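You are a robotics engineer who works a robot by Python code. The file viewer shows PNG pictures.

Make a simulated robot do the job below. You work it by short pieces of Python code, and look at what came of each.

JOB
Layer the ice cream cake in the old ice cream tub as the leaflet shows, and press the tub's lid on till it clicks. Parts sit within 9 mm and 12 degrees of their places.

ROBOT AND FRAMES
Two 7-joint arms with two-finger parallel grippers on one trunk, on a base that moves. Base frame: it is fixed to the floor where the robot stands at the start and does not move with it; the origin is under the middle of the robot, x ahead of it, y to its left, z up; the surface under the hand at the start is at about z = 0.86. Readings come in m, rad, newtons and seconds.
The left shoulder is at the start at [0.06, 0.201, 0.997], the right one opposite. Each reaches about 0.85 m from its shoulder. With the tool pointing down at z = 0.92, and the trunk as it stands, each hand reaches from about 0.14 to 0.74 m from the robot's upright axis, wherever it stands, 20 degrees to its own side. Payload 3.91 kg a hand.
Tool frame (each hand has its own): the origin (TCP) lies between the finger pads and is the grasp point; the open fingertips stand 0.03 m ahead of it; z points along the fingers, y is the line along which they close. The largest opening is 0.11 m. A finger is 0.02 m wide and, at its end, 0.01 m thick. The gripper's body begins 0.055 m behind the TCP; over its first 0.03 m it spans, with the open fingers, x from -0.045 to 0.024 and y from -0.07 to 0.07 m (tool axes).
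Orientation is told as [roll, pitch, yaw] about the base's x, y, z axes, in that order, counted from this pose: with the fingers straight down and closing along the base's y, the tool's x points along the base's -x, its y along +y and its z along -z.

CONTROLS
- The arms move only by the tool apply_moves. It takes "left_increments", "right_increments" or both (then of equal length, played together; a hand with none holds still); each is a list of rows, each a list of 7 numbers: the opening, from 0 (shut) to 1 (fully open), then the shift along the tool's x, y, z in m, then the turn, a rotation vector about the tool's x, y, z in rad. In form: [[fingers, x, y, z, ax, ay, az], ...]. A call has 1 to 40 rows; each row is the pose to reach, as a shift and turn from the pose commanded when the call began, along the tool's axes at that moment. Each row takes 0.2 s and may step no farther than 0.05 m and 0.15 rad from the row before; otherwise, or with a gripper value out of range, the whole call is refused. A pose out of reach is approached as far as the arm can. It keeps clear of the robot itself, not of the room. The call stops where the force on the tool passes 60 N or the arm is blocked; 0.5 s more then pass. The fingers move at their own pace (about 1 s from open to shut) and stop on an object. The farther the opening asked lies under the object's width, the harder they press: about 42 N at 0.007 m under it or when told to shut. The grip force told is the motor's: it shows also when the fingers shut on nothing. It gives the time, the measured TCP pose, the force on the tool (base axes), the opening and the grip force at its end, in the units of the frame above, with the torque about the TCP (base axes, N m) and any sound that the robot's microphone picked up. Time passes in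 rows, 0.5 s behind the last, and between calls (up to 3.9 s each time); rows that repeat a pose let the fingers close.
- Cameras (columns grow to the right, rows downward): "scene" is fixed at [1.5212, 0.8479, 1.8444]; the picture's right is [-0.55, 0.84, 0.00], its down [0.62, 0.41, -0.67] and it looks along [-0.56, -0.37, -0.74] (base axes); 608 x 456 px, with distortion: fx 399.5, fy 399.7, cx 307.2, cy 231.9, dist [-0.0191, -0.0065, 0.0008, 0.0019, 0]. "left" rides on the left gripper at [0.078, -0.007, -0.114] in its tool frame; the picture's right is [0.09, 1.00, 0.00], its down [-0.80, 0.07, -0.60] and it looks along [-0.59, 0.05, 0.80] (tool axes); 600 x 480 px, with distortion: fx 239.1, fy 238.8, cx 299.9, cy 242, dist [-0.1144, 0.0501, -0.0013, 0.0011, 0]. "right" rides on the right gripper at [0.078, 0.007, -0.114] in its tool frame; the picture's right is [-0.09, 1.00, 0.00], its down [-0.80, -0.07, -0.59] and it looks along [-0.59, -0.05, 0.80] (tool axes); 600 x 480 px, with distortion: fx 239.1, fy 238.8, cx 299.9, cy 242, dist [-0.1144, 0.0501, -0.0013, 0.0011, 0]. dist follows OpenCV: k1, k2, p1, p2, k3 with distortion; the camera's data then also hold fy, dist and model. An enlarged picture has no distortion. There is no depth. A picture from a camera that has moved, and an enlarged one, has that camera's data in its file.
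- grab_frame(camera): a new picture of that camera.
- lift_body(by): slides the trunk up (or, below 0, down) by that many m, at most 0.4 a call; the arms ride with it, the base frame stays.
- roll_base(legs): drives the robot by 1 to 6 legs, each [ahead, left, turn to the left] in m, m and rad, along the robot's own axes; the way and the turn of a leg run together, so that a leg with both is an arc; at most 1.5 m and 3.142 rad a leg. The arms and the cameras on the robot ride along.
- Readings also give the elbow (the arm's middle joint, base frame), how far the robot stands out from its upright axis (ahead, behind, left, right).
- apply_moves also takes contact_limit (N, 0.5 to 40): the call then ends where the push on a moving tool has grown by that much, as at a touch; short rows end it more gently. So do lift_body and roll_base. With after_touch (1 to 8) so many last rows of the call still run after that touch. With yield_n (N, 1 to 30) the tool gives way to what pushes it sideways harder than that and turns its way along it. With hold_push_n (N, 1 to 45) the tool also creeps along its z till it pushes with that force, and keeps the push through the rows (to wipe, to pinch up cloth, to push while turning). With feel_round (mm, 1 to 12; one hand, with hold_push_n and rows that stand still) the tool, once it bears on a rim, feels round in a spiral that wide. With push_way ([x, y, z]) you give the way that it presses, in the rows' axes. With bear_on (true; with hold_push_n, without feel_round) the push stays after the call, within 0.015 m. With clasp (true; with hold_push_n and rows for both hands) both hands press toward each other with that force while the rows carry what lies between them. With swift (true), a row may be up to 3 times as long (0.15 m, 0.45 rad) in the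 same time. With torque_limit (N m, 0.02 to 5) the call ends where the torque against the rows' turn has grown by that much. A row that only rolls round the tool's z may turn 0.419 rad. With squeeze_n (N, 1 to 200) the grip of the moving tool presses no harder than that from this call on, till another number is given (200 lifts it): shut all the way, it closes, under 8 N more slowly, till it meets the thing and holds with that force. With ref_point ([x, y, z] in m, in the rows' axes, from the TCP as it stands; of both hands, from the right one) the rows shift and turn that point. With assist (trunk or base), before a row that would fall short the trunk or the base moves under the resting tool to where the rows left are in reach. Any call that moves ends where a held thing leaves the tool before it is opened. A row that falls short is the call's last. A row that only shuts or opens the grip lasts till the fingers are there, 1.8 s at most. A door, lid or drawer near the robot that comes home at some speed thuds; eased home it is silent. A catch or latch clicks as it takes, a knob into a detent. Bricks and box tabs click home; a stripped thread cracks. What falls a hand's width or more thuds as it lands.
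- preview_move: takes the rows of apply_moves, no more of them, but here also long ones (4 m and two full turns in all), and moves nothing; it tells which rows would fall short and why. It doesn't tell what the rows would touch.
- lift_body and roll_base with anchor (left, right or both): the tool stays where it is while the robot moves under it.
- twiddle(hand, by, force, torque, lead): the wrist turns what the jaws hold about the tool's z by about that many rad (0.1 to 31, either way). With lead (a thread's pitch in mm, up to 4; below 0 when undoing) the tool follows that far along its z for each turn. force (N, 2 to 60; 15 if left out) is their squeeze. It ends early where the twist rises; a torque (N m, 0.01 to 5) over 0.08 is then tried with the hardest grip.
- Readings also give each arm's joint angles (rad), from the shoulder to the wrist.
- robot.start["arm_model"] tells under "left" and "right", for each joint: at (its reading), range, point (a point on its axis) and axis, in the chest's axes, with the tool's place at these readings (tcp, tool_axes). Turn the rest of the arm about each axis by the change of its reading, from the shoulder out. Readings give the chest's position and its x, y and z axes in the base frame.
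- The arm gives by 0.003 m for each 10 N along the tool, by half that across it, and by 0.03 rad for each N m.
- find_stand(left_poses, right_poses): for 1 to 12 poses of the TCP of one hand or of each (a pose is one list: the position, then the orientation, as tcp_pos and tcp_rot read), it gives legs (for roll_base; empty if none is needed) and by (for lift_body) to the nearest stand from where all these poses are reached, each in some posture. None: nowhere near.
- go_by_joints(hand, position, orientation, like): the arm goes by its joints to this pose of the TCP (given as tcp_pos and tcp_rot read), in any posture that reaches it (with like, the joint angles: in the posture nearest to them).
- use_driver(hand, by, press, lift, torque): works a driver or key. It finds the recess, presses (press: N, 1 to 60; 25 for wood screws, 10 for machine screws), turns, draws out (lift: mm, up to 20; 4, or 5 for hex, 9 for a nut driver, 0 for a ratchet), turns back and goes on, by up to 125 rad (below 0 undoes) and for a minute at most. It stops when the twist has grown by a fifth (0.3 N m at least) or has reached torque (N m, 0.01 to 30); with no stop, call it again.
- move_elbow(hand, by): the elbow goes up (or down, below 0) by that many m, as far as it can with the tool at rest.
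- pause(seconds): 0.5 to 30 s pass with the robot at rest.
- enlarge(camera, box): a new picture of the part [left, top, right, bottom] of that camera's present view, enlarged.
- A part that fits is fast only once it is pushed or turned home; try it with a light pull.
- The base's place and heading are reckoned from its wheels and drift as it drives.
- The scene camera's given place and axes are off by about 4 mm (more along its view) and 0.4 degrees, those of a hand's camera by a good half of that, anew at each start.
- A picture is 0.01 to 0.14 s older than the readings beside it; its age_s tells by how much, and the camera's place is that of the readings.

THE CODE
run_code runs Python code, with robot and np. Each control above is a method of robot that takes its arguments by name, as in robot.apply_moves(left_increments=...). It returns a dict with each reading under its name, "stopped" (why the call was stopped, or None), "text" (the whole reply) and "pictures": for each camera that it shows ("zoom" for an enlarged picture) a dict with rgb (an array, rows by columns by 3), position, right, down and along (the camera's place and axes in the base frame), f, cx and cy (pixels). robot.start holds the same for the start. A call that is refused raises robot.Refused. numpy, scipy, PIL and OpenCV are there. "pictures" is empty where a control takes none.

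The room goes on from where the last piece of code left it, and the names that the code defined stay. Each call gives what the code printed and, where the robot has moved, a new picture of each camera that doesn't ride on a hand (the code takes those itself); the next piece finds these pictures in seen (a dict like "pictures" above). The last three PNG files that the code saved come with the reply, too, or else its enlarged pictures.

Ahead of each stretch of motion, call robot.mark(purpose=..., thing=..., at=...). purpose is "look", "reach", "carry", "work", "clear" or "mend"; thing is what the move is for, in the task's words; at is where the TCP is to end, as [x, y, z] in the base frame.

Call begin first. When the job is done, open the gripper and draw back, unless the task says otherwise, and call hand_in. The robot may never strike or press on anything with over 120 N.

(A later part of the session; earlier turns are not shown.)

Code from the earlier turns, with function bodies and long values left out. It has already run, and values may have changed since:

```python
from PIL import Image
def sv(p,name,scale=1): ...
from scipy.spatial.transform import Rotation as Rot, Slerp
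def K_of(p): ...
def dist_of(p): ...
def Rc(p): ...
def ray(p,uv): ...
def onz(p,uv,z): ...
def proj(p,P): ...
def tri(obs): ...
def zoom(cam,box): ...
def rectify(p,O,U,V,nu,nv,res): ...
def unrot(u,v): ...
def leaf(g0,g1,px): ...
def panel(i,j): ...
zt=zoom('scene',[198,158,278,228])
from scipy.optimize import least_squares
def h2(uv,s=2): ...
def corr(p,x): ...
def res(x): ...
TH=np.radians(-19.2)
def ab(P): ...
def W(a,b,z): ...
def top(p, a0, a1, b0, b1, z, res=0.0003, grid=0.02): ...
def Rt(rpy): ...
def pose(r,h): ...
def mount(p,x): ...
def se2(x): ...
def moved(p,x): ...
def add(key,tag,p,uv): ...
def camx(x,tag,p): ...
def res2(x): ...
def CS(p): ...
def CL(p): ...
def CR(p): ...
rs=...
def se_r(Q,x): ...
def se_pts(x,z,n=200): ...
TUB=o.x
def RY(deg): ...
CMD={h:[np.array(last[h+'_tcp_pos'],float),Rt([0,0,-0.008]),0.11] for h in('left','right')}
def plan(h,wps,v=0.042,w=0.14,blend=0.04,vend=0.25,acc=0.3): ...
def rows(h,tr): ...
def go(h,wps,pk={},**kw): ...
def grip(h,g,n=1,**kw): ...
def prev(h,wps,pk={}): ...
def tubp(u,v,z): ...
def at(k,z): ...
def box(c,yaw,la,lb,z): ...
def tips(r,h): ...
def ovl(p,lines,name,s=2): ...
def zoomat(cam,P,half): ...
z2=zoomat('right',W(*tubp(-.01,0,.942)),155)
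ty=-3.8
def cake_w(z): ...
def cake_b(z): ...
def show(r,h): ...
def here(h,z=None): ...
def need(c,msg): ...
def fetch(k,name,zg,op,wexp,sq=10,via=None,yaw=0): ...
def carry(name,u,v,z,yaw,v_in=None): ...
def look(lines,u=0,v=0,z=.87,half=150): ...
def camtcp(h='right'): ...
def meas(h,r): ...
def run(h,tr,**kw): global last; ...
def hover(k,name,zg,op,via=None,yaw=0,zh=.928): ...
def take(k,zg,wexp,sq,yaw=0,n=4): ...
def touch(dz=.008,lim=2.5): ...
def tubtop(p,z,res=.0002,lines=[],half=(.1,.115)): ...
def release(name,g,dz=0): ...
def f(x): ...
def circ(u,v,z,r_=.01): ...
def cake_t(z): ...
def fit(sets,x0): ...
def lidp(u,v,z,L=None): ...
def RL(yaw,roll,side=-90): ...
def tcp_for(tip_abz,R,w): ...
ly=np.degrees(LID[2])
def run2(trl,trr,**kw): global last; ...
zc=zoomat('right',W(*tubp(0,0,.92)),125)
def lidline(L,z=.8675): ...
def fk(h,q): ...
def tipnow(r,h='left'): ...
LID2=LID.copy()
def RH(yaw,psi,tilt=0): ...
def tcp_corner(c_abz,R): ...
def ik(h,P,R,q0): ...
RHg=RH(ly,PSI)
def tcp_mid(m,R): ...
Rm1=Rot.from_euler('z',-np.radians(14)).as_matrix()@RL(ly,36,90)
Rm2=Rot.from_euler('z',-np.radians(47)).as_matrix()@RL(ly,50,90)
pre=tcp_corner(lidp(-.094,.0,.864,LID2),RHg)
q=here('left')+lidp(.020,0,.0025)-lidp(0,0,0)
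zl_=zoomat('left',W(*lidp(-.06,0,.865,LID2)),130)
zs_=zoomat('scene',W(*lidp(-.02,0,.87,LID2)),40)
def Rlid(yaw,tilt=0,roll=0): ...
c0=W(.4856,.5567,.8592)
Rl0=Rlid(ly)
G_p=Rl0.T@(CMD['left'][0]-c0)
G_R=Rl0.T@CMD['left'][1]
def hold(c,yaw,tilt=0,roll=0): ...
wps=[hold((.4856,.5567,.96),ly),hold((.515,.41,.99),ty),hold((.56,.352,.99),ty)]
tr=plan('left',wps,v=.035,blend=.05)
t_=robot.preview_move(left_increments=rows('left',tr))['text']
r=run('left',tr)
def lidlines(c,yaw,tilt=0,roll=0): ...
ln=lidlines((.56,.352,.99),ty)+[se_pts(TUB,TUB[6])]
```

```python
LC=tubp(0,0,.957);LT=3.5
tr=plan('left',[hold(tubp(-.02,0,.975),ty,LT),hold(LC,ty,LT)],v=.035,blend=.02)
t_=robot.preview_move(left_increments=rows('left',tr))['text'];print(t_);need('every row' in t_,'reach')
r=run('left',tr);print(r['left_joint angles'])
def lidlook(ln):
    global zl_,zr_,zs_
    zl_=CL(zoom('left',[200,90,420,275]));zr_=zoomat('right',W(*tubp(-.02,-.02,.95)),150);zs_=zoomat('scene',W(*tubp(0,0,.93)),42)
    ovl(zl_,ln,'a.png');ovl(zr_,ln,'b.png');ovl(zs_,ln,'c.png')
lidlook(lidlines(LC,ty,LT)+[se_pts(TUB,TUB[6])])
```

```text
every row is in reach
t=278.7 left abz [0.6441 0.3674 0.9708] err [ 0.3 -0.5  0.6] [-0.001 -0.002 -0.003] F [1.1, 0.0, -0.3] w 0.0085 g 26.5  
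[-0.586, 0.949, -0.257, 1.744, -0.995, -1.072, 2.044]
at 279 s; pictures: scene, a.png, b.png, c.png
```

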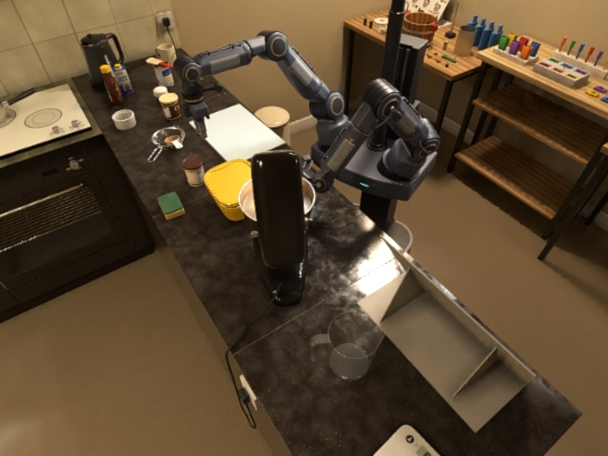

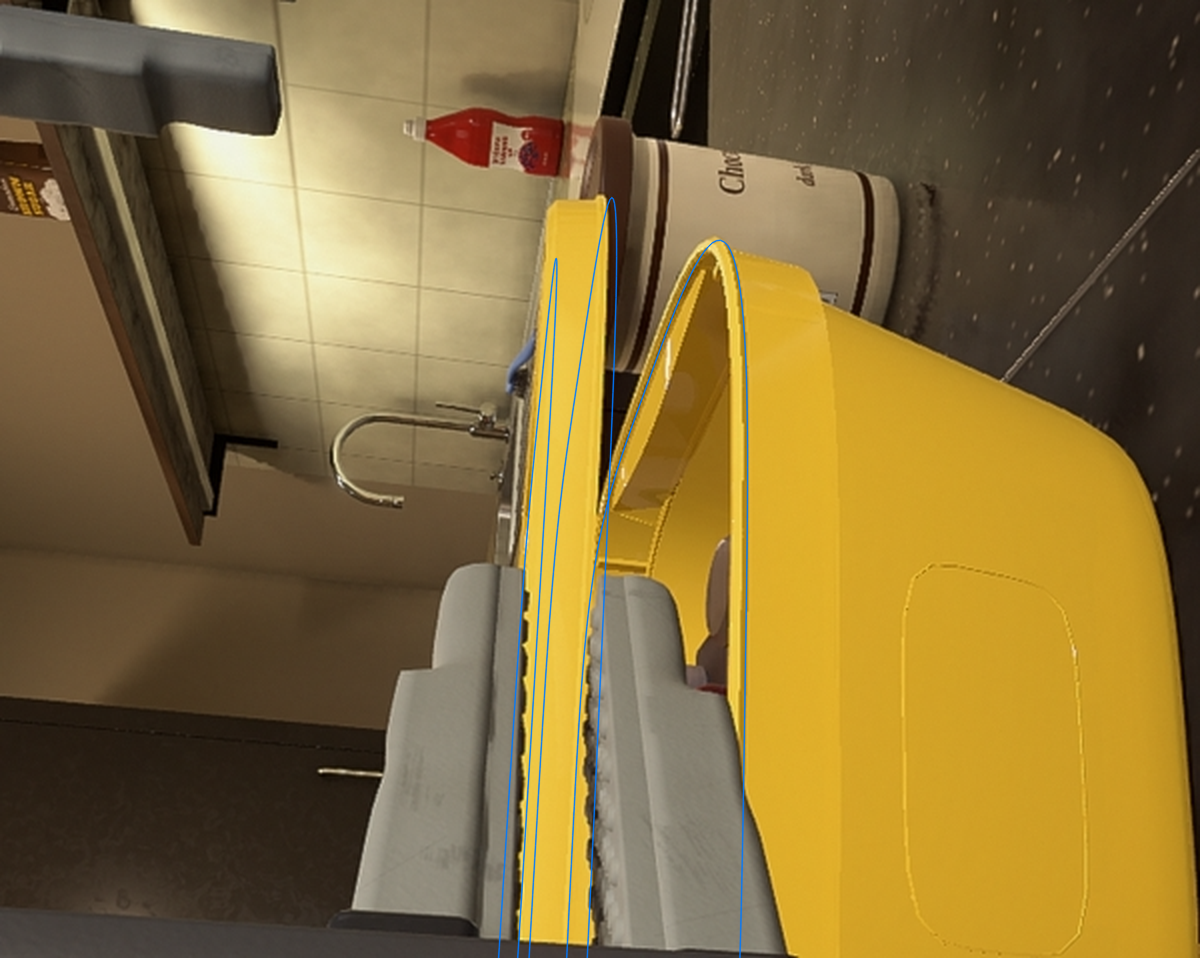

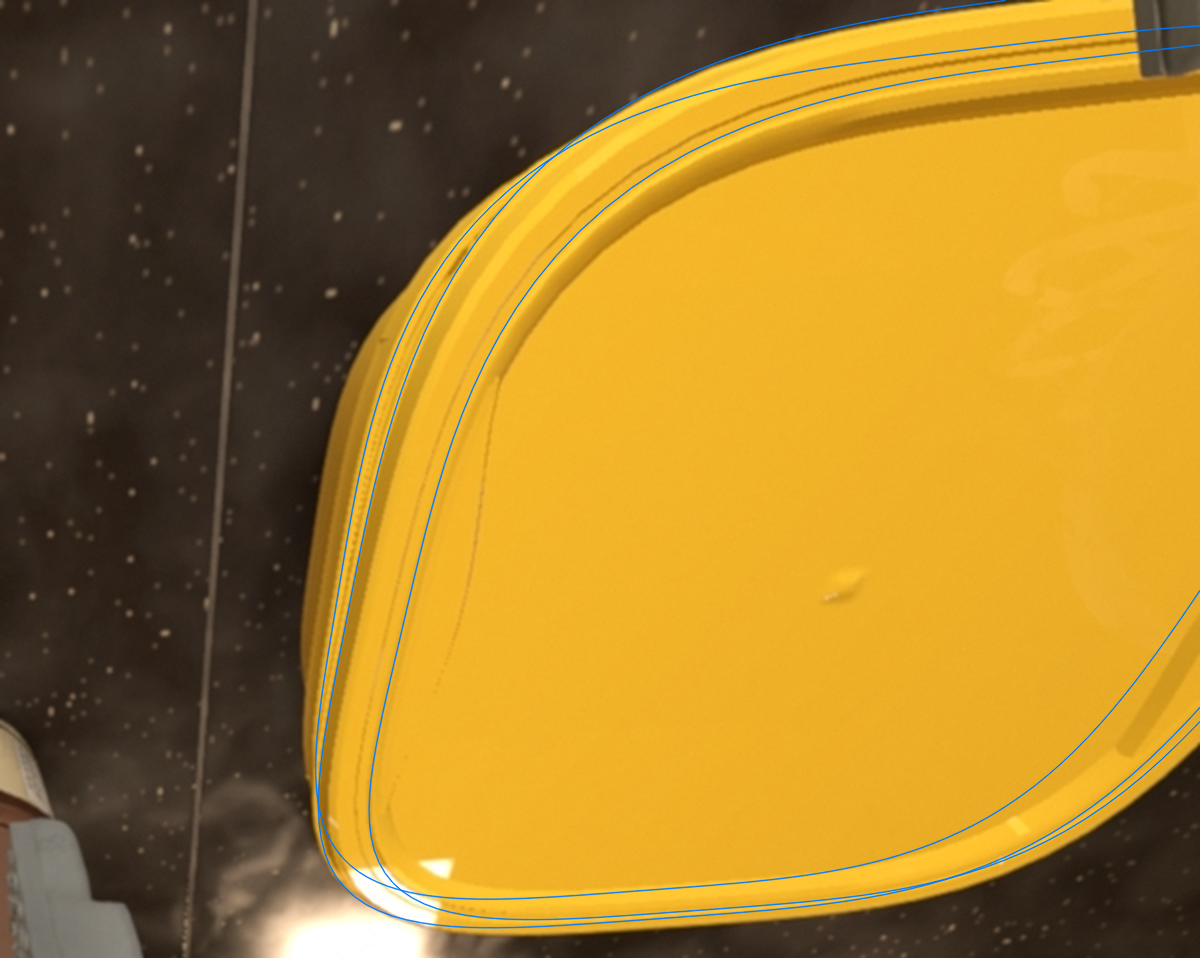

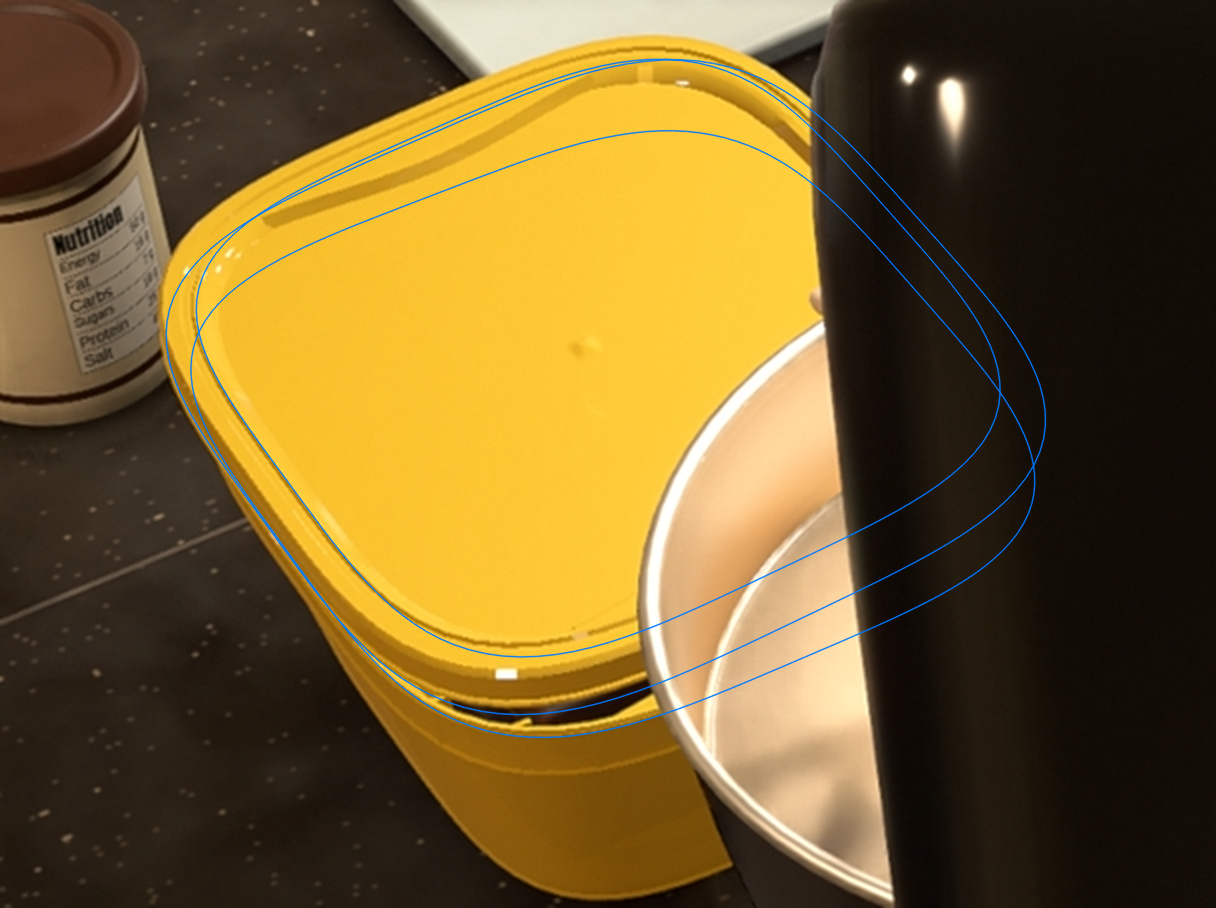

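```python
def fitlid(sets,x0,shape=(.0803,.0952,3.82),zl=.0085,prior=None):
    def f(x):
        R=Rlid(*x[3:6]);c=W(*x[:3])+R[:,2]*zl;out=[]
        for p,u in sets:
            d=ray(p,h2(u));o=p['position'];t=((c-o)@R[:,2])/(d@R[:,2]);Q=(o+d*t[:,None]-c)@R
            out+=list(se_r(Q,[0,0,0,*shape])*1000)
        if prior is not None: out+=list((x-x0)/prior)
        return out
    o=least_squares(f,np.array(x0,float),x_scale=[.001]*3+[1]*3);print(o.x,np.abs(o.fun).max().round(2));return o.x
lr=[(1130,41),(1000,56),(880,77),(780,104),(700,138),(620,185),(550,243),(490,325),(445,415),(410,530),(380,660),(358,790),(365,870),(470,908)]
ls=[(645,47),(720,59),(780,92),(560,64),(450,107),(330,162),(195,320),(225,385),(280,466),(340,548),(400,609),(450,636),(510,646),(570,639),(630,620)]
x0=np.r_[LC,ty,LT,0]
xl=fitlid([(zr_,lr),(zs_,ls)],x0,prior=np.array([.01,.01,.005,5,1,1]))
tr_=[(520,6),(460,40),(400,83),(350,137),(305,205),(262,310),(230,445),(205,600),(188,750),(200,825),(240,872),(310,896),(400,901),(600,888),(800,860),(920,822),(1020,767),(1120,688),(1190,615)]
xt=fitlid([(zc,tr_),(CS(zt),rs)],np.r_[tubp(0,0,.9416),ty,0,0],shape=TUB[3:6],zl=0,prior=np.array([.01,.01,.005,5,.01,.01]))
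print(x0)
```

```text
[ 0.7426  0.3407  0.9579 -4.2241  4.1827  0.1052] 2.16
[ 0.7428  0.343   0.9422 -2.2227  0.0002 -0.0008] 4.02
[ 0.7436  0.344   0.957  -3.8     3.5     0.    ]
at 279 s; pictures: none, as the robot has not moved
```

```python
def fitpts(items,x0,prior):
    def f(x):
        R=Rlid(*x[3:6]);c=W(*x[:3]);out=[]
        for p,P,uv in items: out+=list(proj(p,c+R@np.array(P))[0]-h2(uv))
        return out+list((x-x0)/prior)
    o=least_squares(f,np.array(x0,float),x_scale=[.001]*3+[1]*3);print(o.x,np.round(o.fun[:-6],1));return o.x
lu,lv,lz=.045,.0868,.007
fitpts([(zr_,(-lu,-lv,lz),(498,376)),(zr_,(lu,lv,lz),(1134,757)),(zs_,(-lu,-lv,lz),(590,76)),(zs_,(lu,-lv,lz),(262,215)),(zr_,(0,0,.005),(843,587)),(zs_,(0,0,.005),(584,346))],x0,np.array([.01,.01,.005,5,1,1]))
tu,tv,tz=.049,.0935,-.0025
fitpts([(CS(zt),(-tu,-tv,tz),(586,112)),(CS(zt),(tu,-tv,tz),(256,240)),(zc,(tu,tv,tz),(1062,710)),(z2,(-tu,-tv,tz),(178,355)),(z2,(-tu,tv,tz),(1052,272)),(z2,(tu,tv,tz),(932,685)),(zl_,(-tu,-tv,tz),(704,268)),(zl_,(tu,-tv,tz),(613,508))],np.r_[tubp(0,0,.9416),ty,0,0],np.array([.01,.01,.005,5,.01,.01]))
print(se_r(ab(onz(zc,h2(tr_),.9416)),TUB).round(4)*1000,len(rs),rs[:2])
```

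```text
[ 0.7438  0.342   0.9586 -3.7551  2.6777 -0.5018] [-1.5  2.7 -1.   0.5  2.2 -0.4  2.2 -0.3  1.1  1.6  2.9 -1. ]
[ 0.7427  0.3436  0.9426 -3.7131  0.0007  0.0003] [ 3.5 -1.2  3.9 -1.5  1.6  0.3 -3.6  1.9 -3.2  0.2 -1.6  1.2  0.9  3.1 -0.2  3.1]
[ 0.6  0.6  1.1  1.1  1.1  0.8  0.6  0.4  0.3  0.3 -0.1 -0.7 -0.9 -1.1 -3.1 -4.  -2.6  1.5  4.3] 19 [(190, 315), (195, 282)]
at 279 s; pictures: none, as the robot has not moved
```

```python
LT=5.2
OFF=np.array([.0007,.0023,-.001])
LC=tubp(0,0,.9478)
r=go('left',[hold(LC+OFF+[0,0,.005],ty,LT),hold(LC+OFF,ty,LT)],pk=dict(v=.0025,blend=.002,acc=.6,vend=.4),contact_limit=2)
print(r['left_wrist_torque'])
TUB[:3]=[.7428,.3435,np.radians(-3.75)];TUB[6]=.9422
lidlook(lidlines(tubp(0,0,.9478),ty,LT))
```

```text
t=280.1 left abz [0.6458 0.3698 0.964 ] err [ 0.9 -0.4  1. ] [-0.004  0.001 -0.003] F [0.3, -0.9, -0.7] w 0.0085 g 25.9  
[0.02, 0.02, -0.01]
at 280 s; pictures: scene, a.png, b.png, c.png
```

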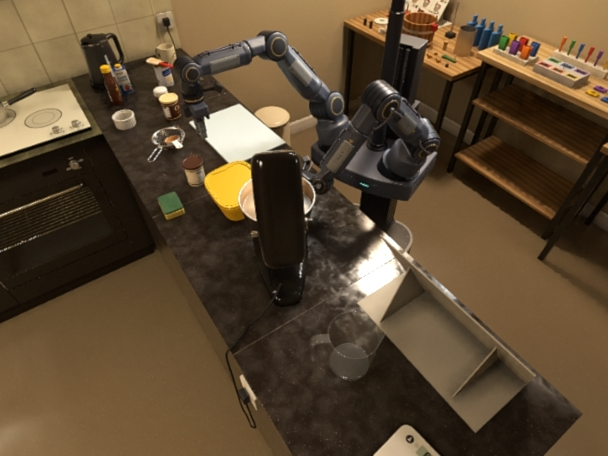

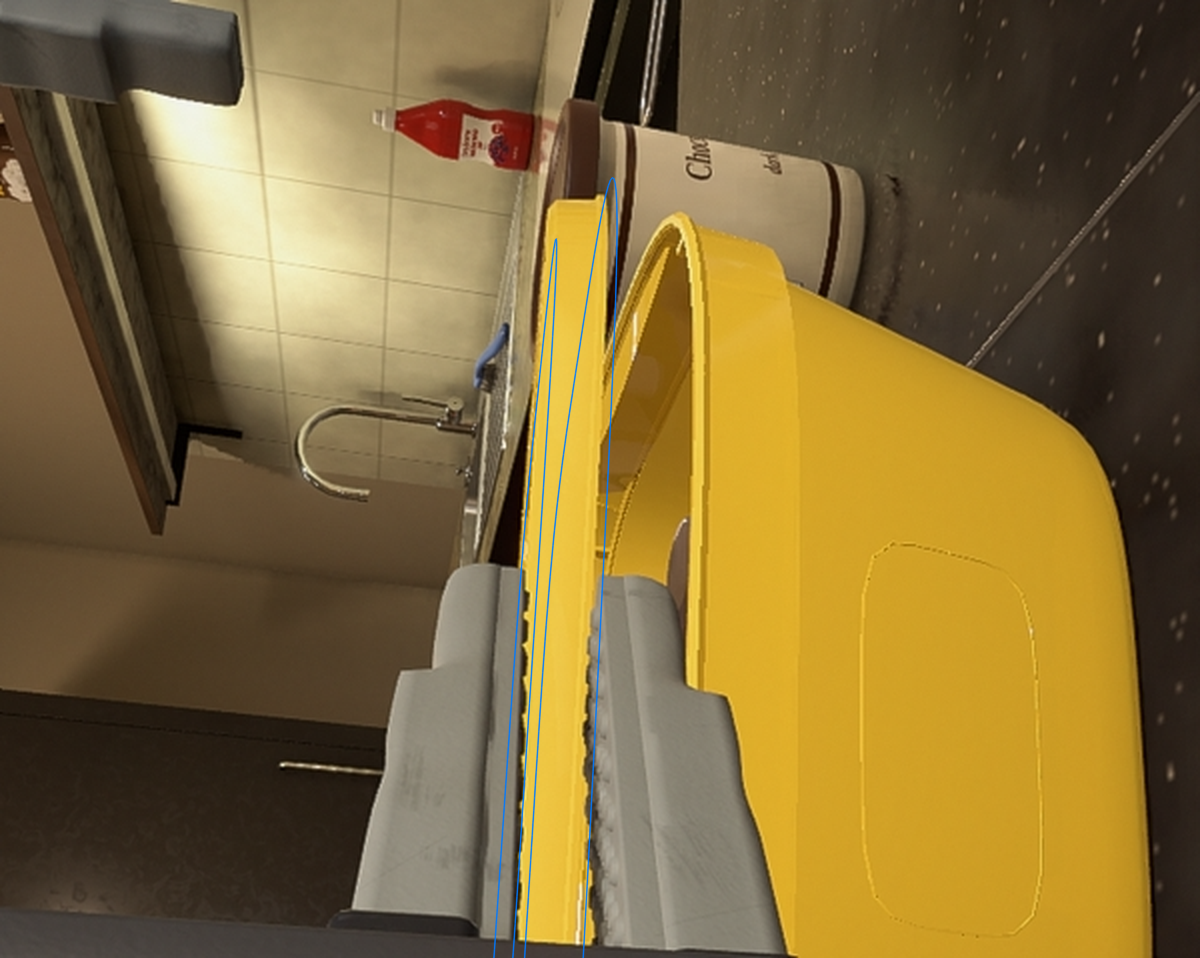

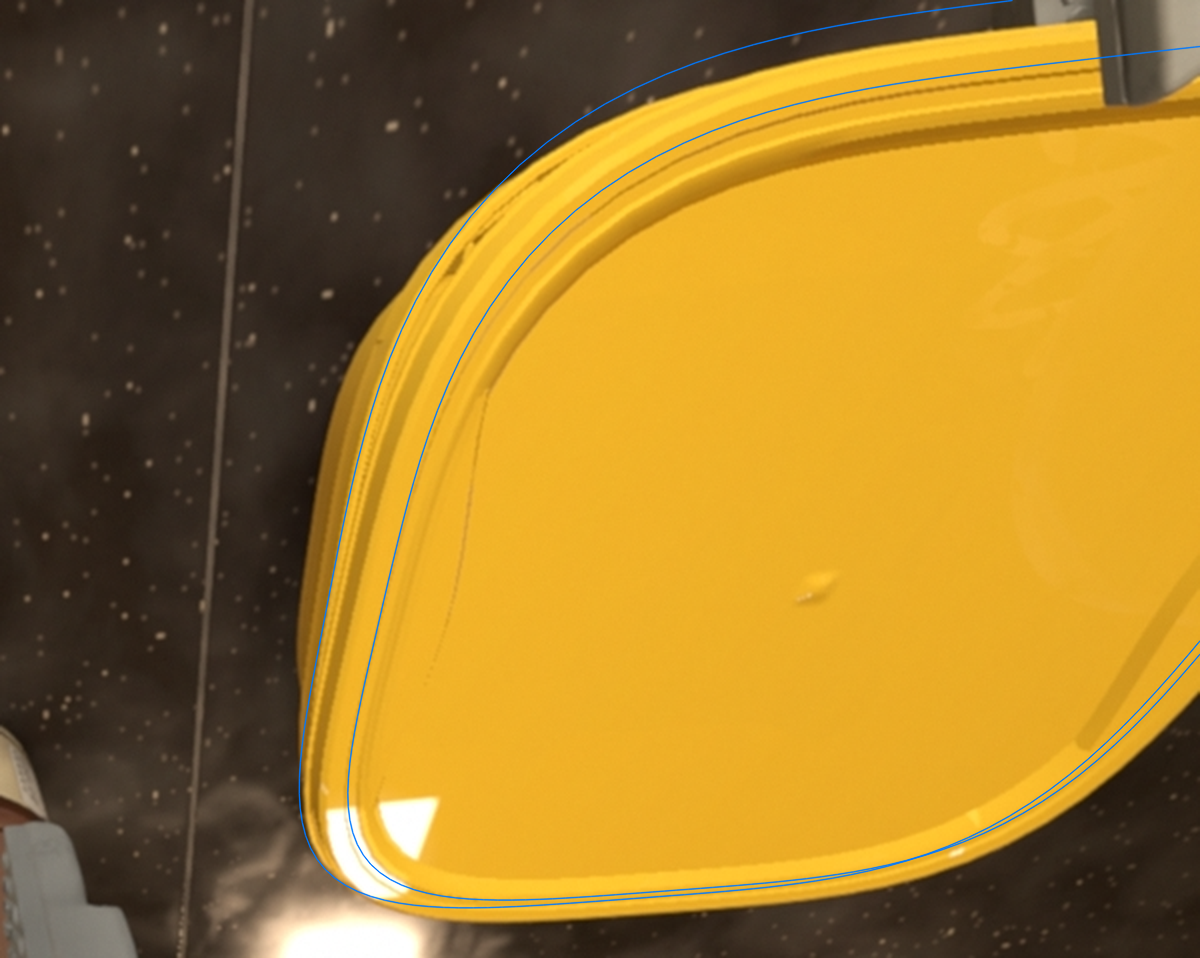

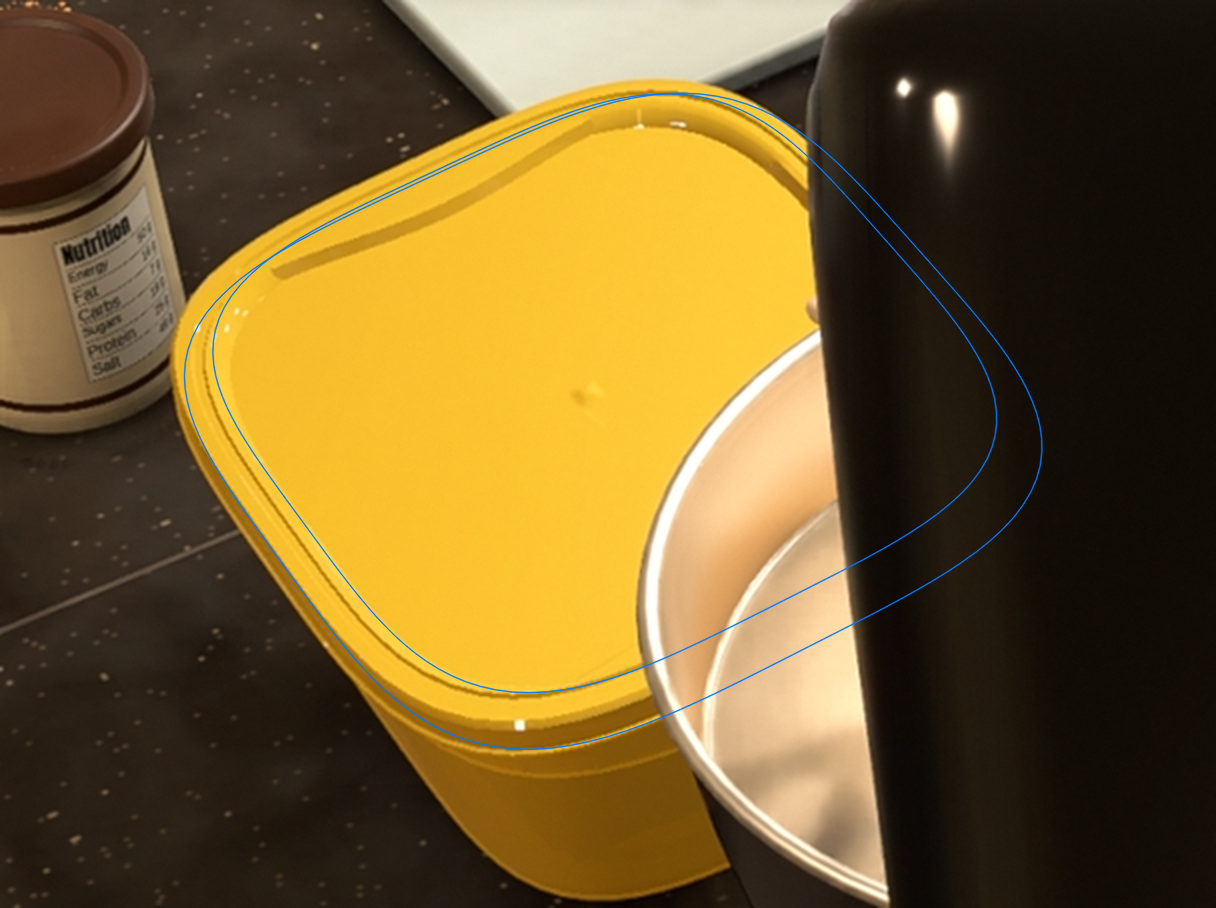

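```python
robot.mark(purpose='reach',thing="tub's lid",at=W(*tubp(0,0,.9895)).tolist())
trl=plan('left',[(here('left')+tubp(-.0017,0,0)-tubp(0,0,0),None,None)],v=.0005,acc=1,vend=1)
trr=plan('right',[(tubp(0,0,1.04),ty,None),(tubp(0,0,.995),ty,None)],vend=.18)
r=run2(trl,trr)
r=run('right',[tuple(CMD['right'])]*6,hold_push_n=2.5,bear_on=True);print(r['left_force'],r.get('left_mean force'))
def lidlook(ln):
    global zl_,zr_,zs_
    zl_=CL(zoom('left',[200,60,420,275]));zr_=CR(zoom('right',[80,30,520,290]));zs_=zoomat('scene',W(*tubp(0,0,.93)),42)
    ovl(zl_,[],'a.png');ovl(zr_,ln[:1],'b.png');ovl(zs_,ln[:1],'c.png')
lidlook(lidlines(tubp(0,0,.9478),ty,LT))
```

```text
t=282.5 left abz [0.6419 0.3699 0.9637] err [-1.5 -0.3  0.4] [-0.004  0.001 -0.003] F [-0.2, 0.8, -0.5] w 0.0085 g 26.1  
t=282.5 right abz [0.7435 0.3436 0.9963] err [0.7 0.1 1.3] [0.003 0.003 0.001] F [0.5, 0.5, -0.4] w 0.0319 g 0.0  
t=283.9 right abz [0.743  0.3431 0.9902] err [ 0.2 -0.4 -4.8] [0.003 0.002 0.001] F [0.1, -0.37, 0.02] w 0.0319 g 0.0  
[0.3, -0.4, -0.9] [0.03, -0.14, -0.13]
at 284 s; pictures: scene, a.png, b.png, c.png
```

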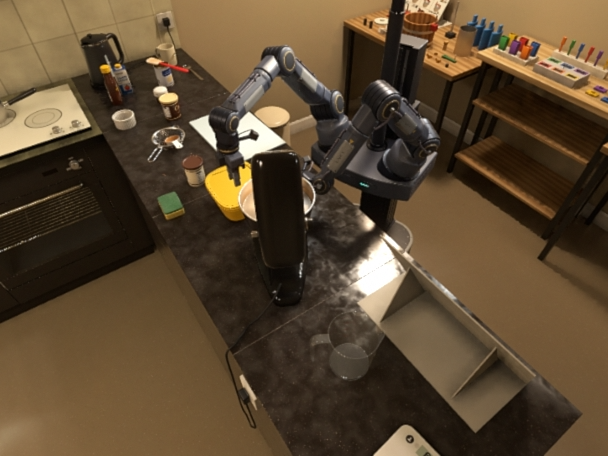

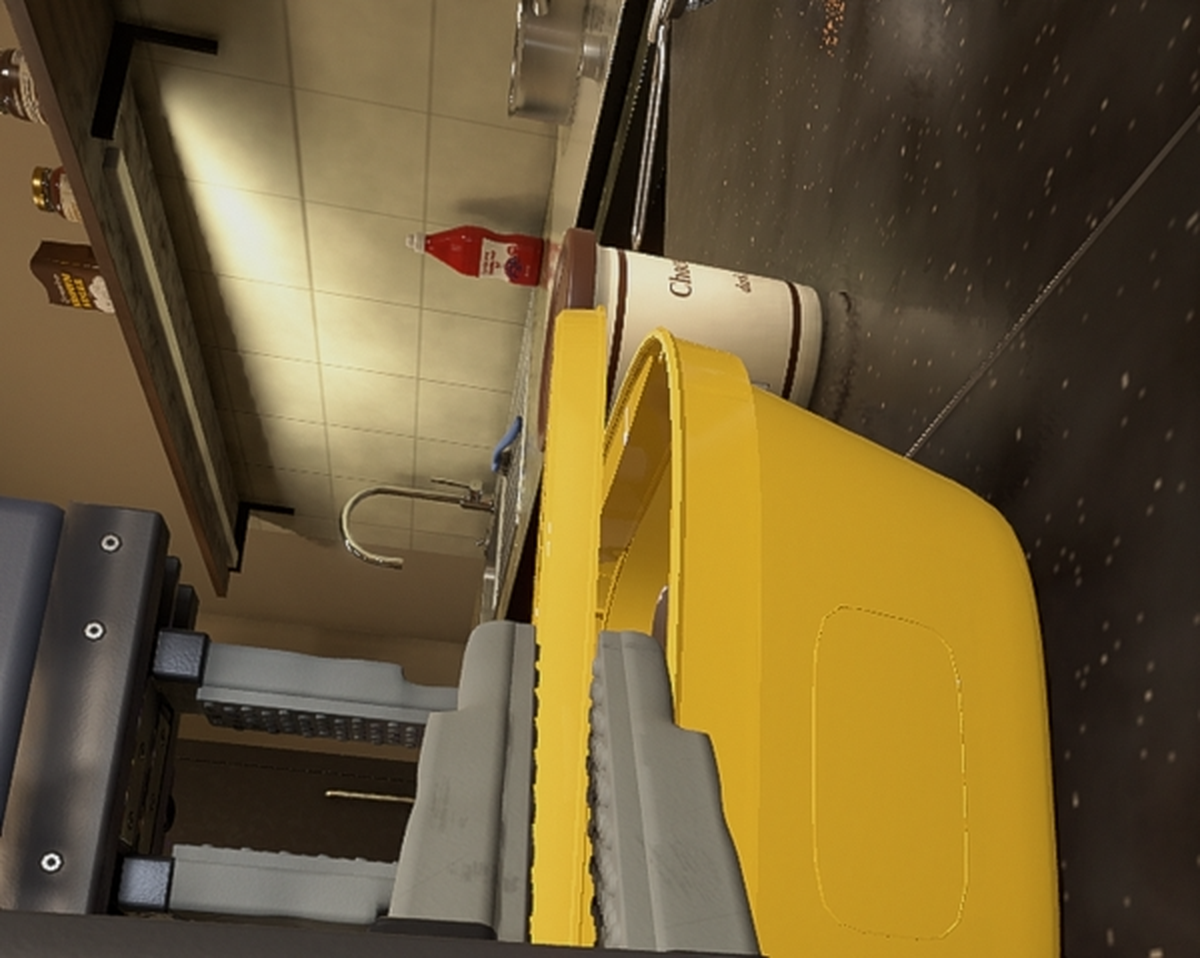

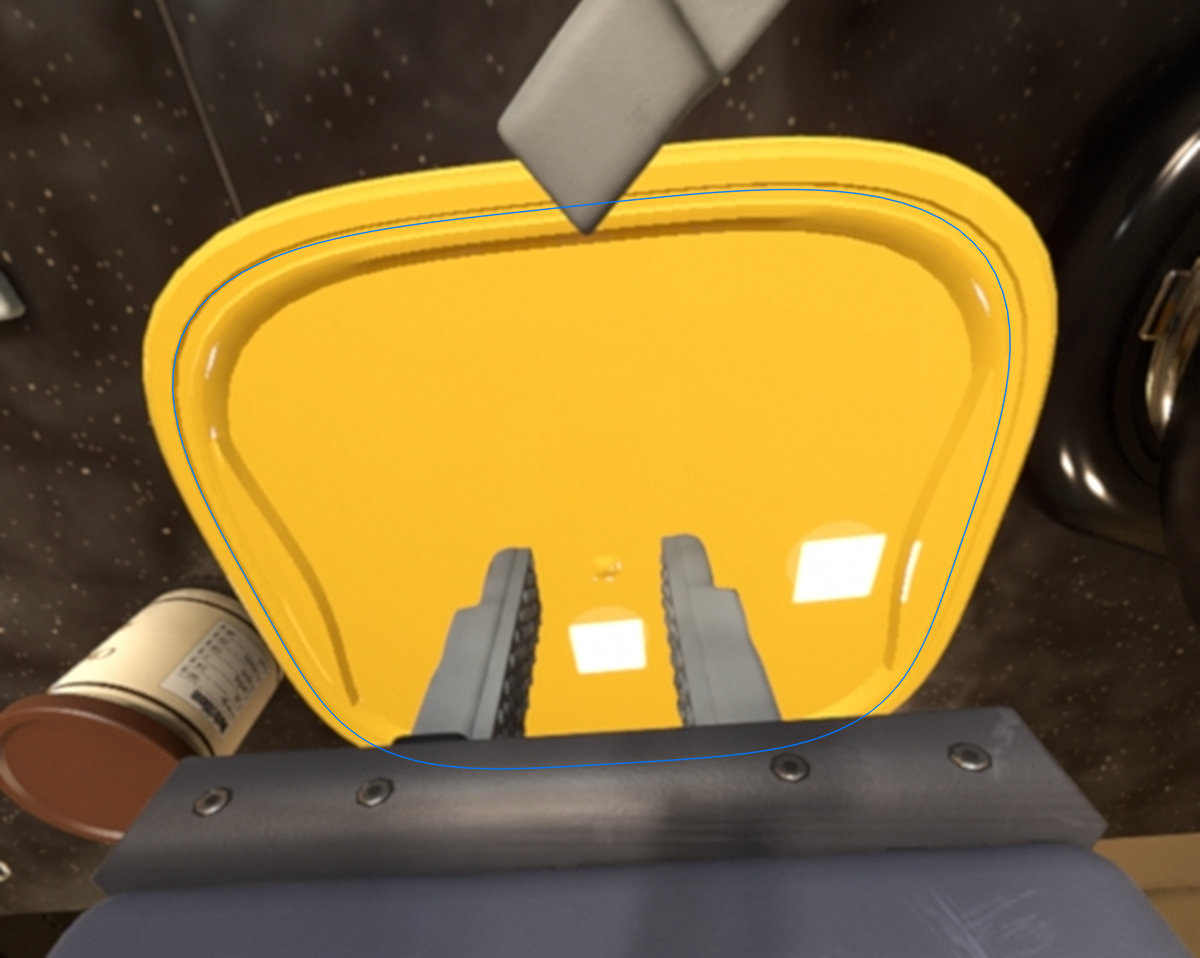

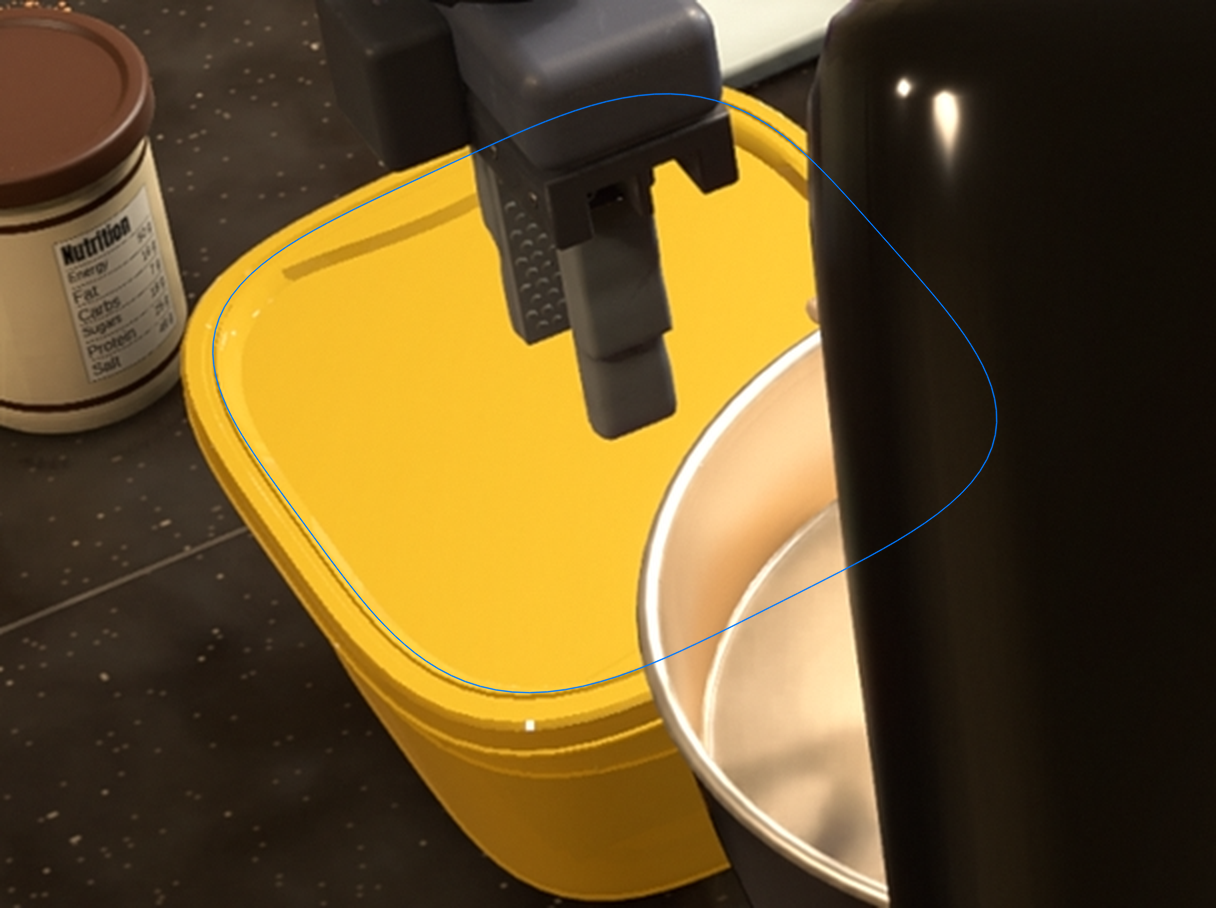

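```python
q=here('left')+tubp(-.035,0,0)-tubp(0,0,0)
robot.mark(purpose='clear',thing="tub's lid",at=W(*q).tolist())
p0,R0_,_=CMD['left']
r=run('left',[(p0,R0_,.0135)]*3);print(r['right_force'],r.get('right_mean force'),r['right_tcp_pos'])
need(r['left_grasp_force']<4,'not open')
r=go('left',[(q,None,None)],pk=dict(v=.005,acc=.15));print(r['right_force'],r.get('right_mean force'),r['right_tcp_pos'],r['right_wrist_torque'])
lidlook(lidlines(tubp(0,0,.939),ty,0))
```

```text
t=285.2 left abz [0.6422 0.3699 0.9637] err [-1.2 -0.3  0.4] [-0.002  0.002 -0.003] F [-0.26, -0.09, -0.28] w 0.0137 g 0.5  
[-0.2, -0.1, 0.9] [0.1, 0.23, 0.14] [0.8153, 0.0786, 0.9861]
t=288.1 left abz [0.6073 0.372  0.9621] err [-1.1 -0.5 -1.2] [-0.004  0.001 -0.003] F [-1.0, 0.0, -0.3] w 0.0134 g 0.1  
[-0.9, -0.5, 0.0] None [0.8156, 0.0789, 0.9821] [0.01, -0.01, 0.03]
at 288 s; pictures: scene, a.png, b.png, c.png
```

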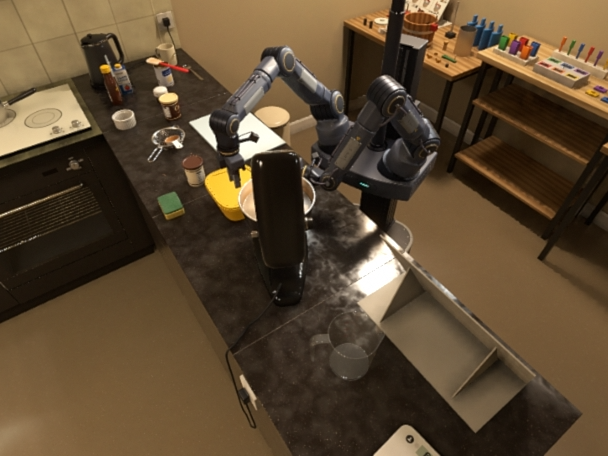

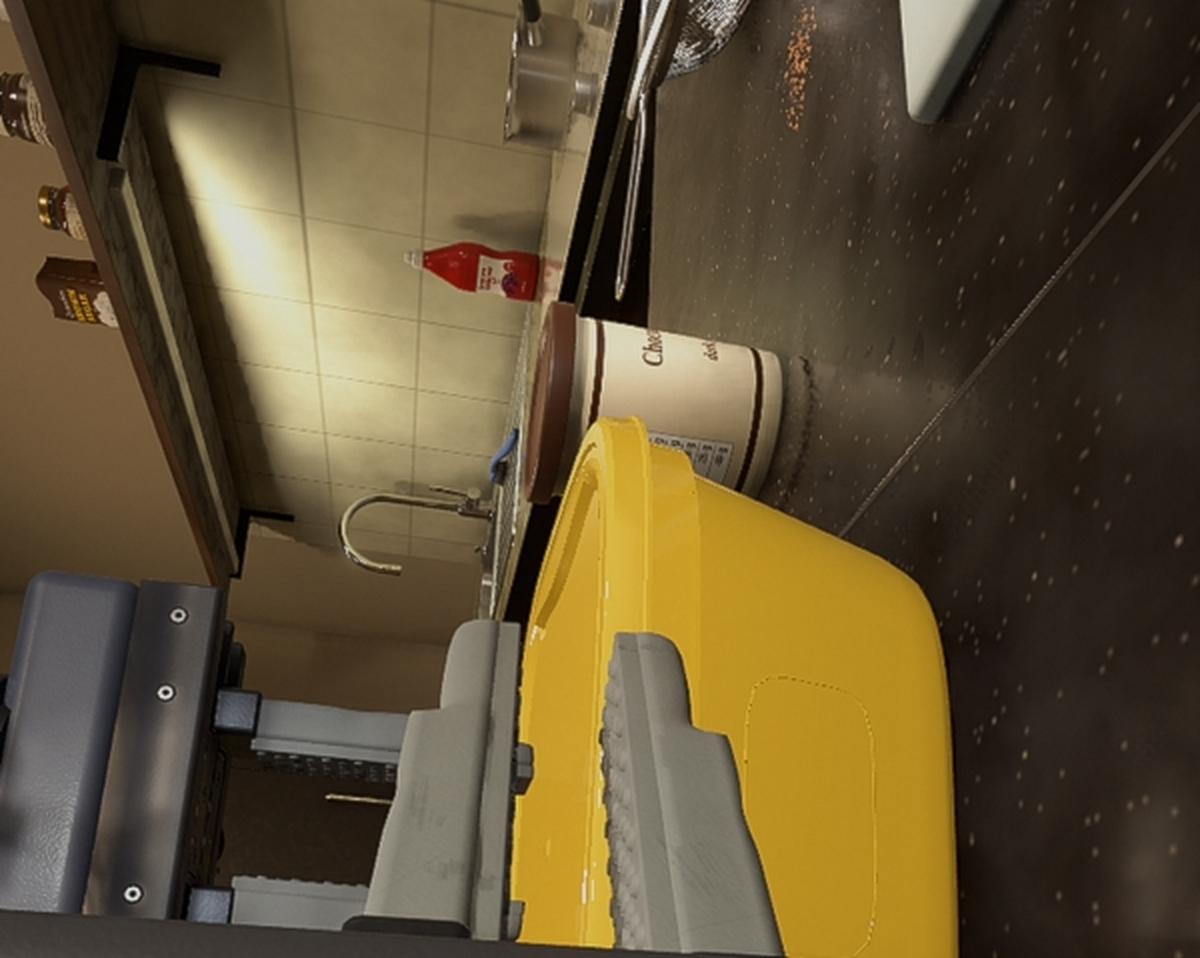

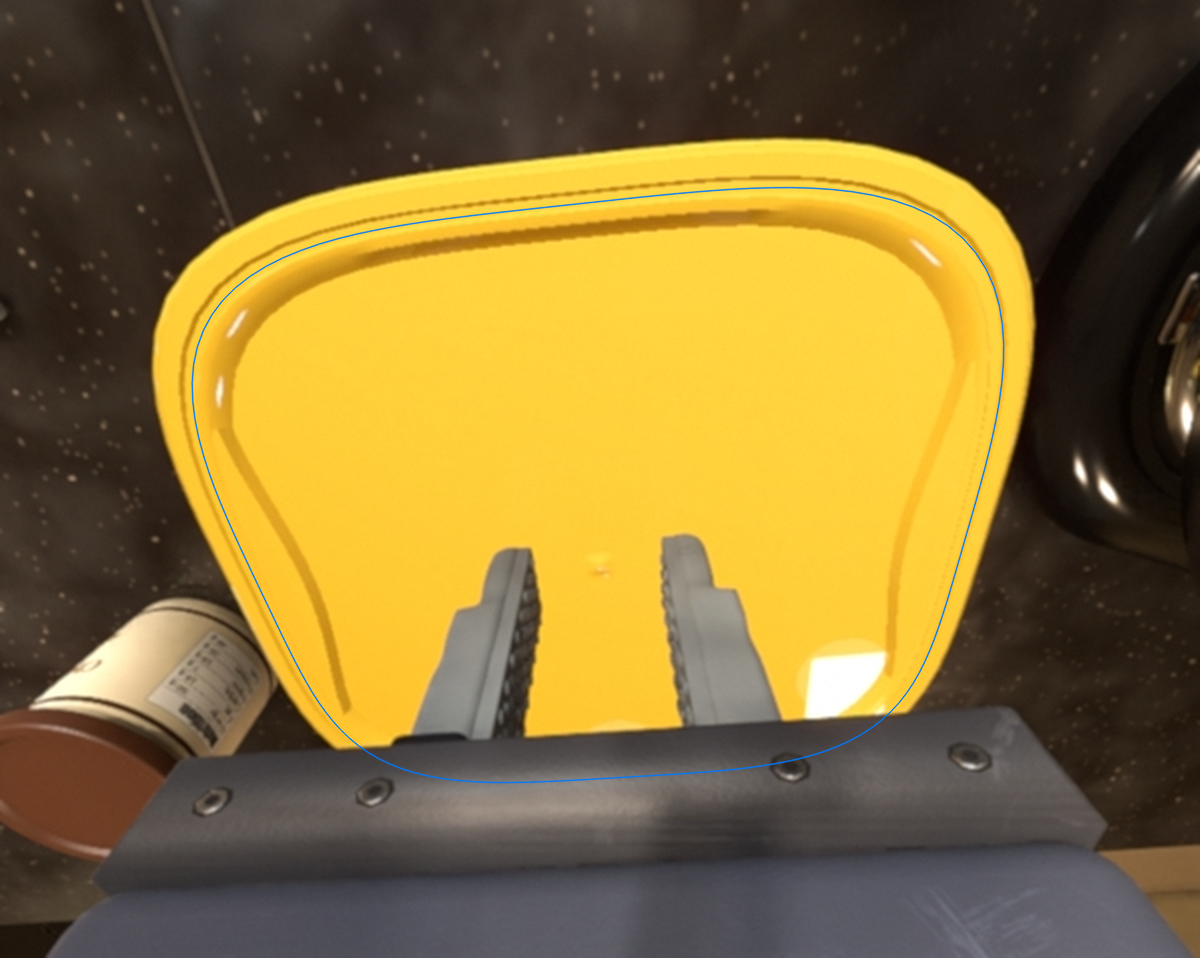

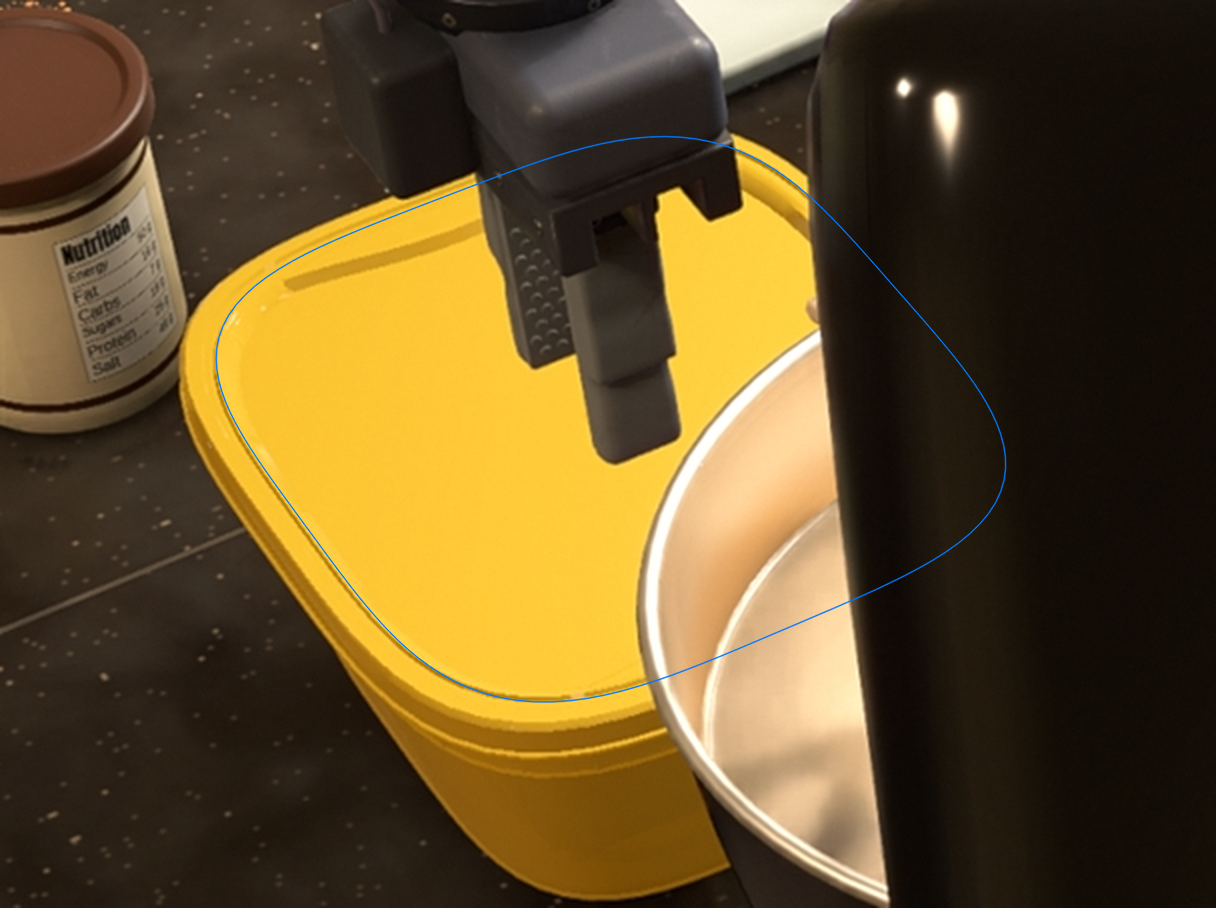

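```python
CMD['right'][0]=W(*tubp(0,0,.982))
pre_l=CL(zoom('left',[280,140,370,215]));pre_s=CS(zoom('scene',[212,185,246,215]))
robot.mark(purpose='work',thing="tub's lid",at=W(*tubp(0,0,.976)).tolist())
r=run('right',[tuple(CMD['right'])]*10,hold_push_n=30)
print(r['text'])
post_l=CL(zoom('left',[280,140,370,215]));post_s=CS(zoom('scene',[212,185,246,215]))
Image.fromarray(np.hstack([pre_l['rgb'],post_l['rgb']])).save('a.png');Image.fromarray(np.hstack([pre_s['rgb'],post_s['rgb']])).save('b.png')
```

```text
t=290.2 right abz [0.7432 0.344  0.9774] err [ 0.4  0.5 -4.6] [ 0.002 -0.008  0.002] F [-1.69, -0.75, 23.81] w 0.032 g 0.1  ['heard: snap']
t: 290.2
left_tcp_pos: [0.6971, 0.151, 0.9634]
left_tcp_rot: [-1.515, 0.073, 0.296]
left_force: [-0.9, -0.2, -0.6]
left_mean force: [0.23, -0.07, -0.04]
left_wrist_torque: [0.01, -0.02, 0.01]
left_width: 0.0134
left_grasp_force: 0.0
left_joint angles: [-0.578, 0.904, -0.244, 1.871, -0.979, -1.091, 1.991]
left_elbow: [0.5102, 0.4446, 1.2445]
right_tcp_pos: [0.8148, 0.0798, 0.9776]
right_tcp_rot: [0.005, -0.007, -0.399]
right_force: [-2.4, -0.8, 29.7]
right_mean force: [-1.69, -0.75, 23.81]
right_wrist_torque: [-0.12, 0.2, -0.01]
right_width: 0.032
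right_grasp_force: 0.1
right_joint angles: [-0.143, 0.737, -0.127, 1.058, -0.271, 1.368, 0.496]
right_elbow: [0.5083, 0.0499, 1.2408]
right joints allow a turn about the tool's z of: [2.967, -3.84]
trunk travel left (down, up): [-0.441, 0.149]
robot x, y, heading: [0.226, 0.3117, -0.005]
stands out: [0.638, 0.287, 0.297, 0.317]
chest position: [0.2273, 0.3091, 0.9958]
chest axes: [[1.0, -0.0088, -0.0002], [0.0088, 1.0, 0.0], [0.0002, 0.0, 1.0]]
heard: snap
at 290 s; pictures: scene, a.png, b.png
```

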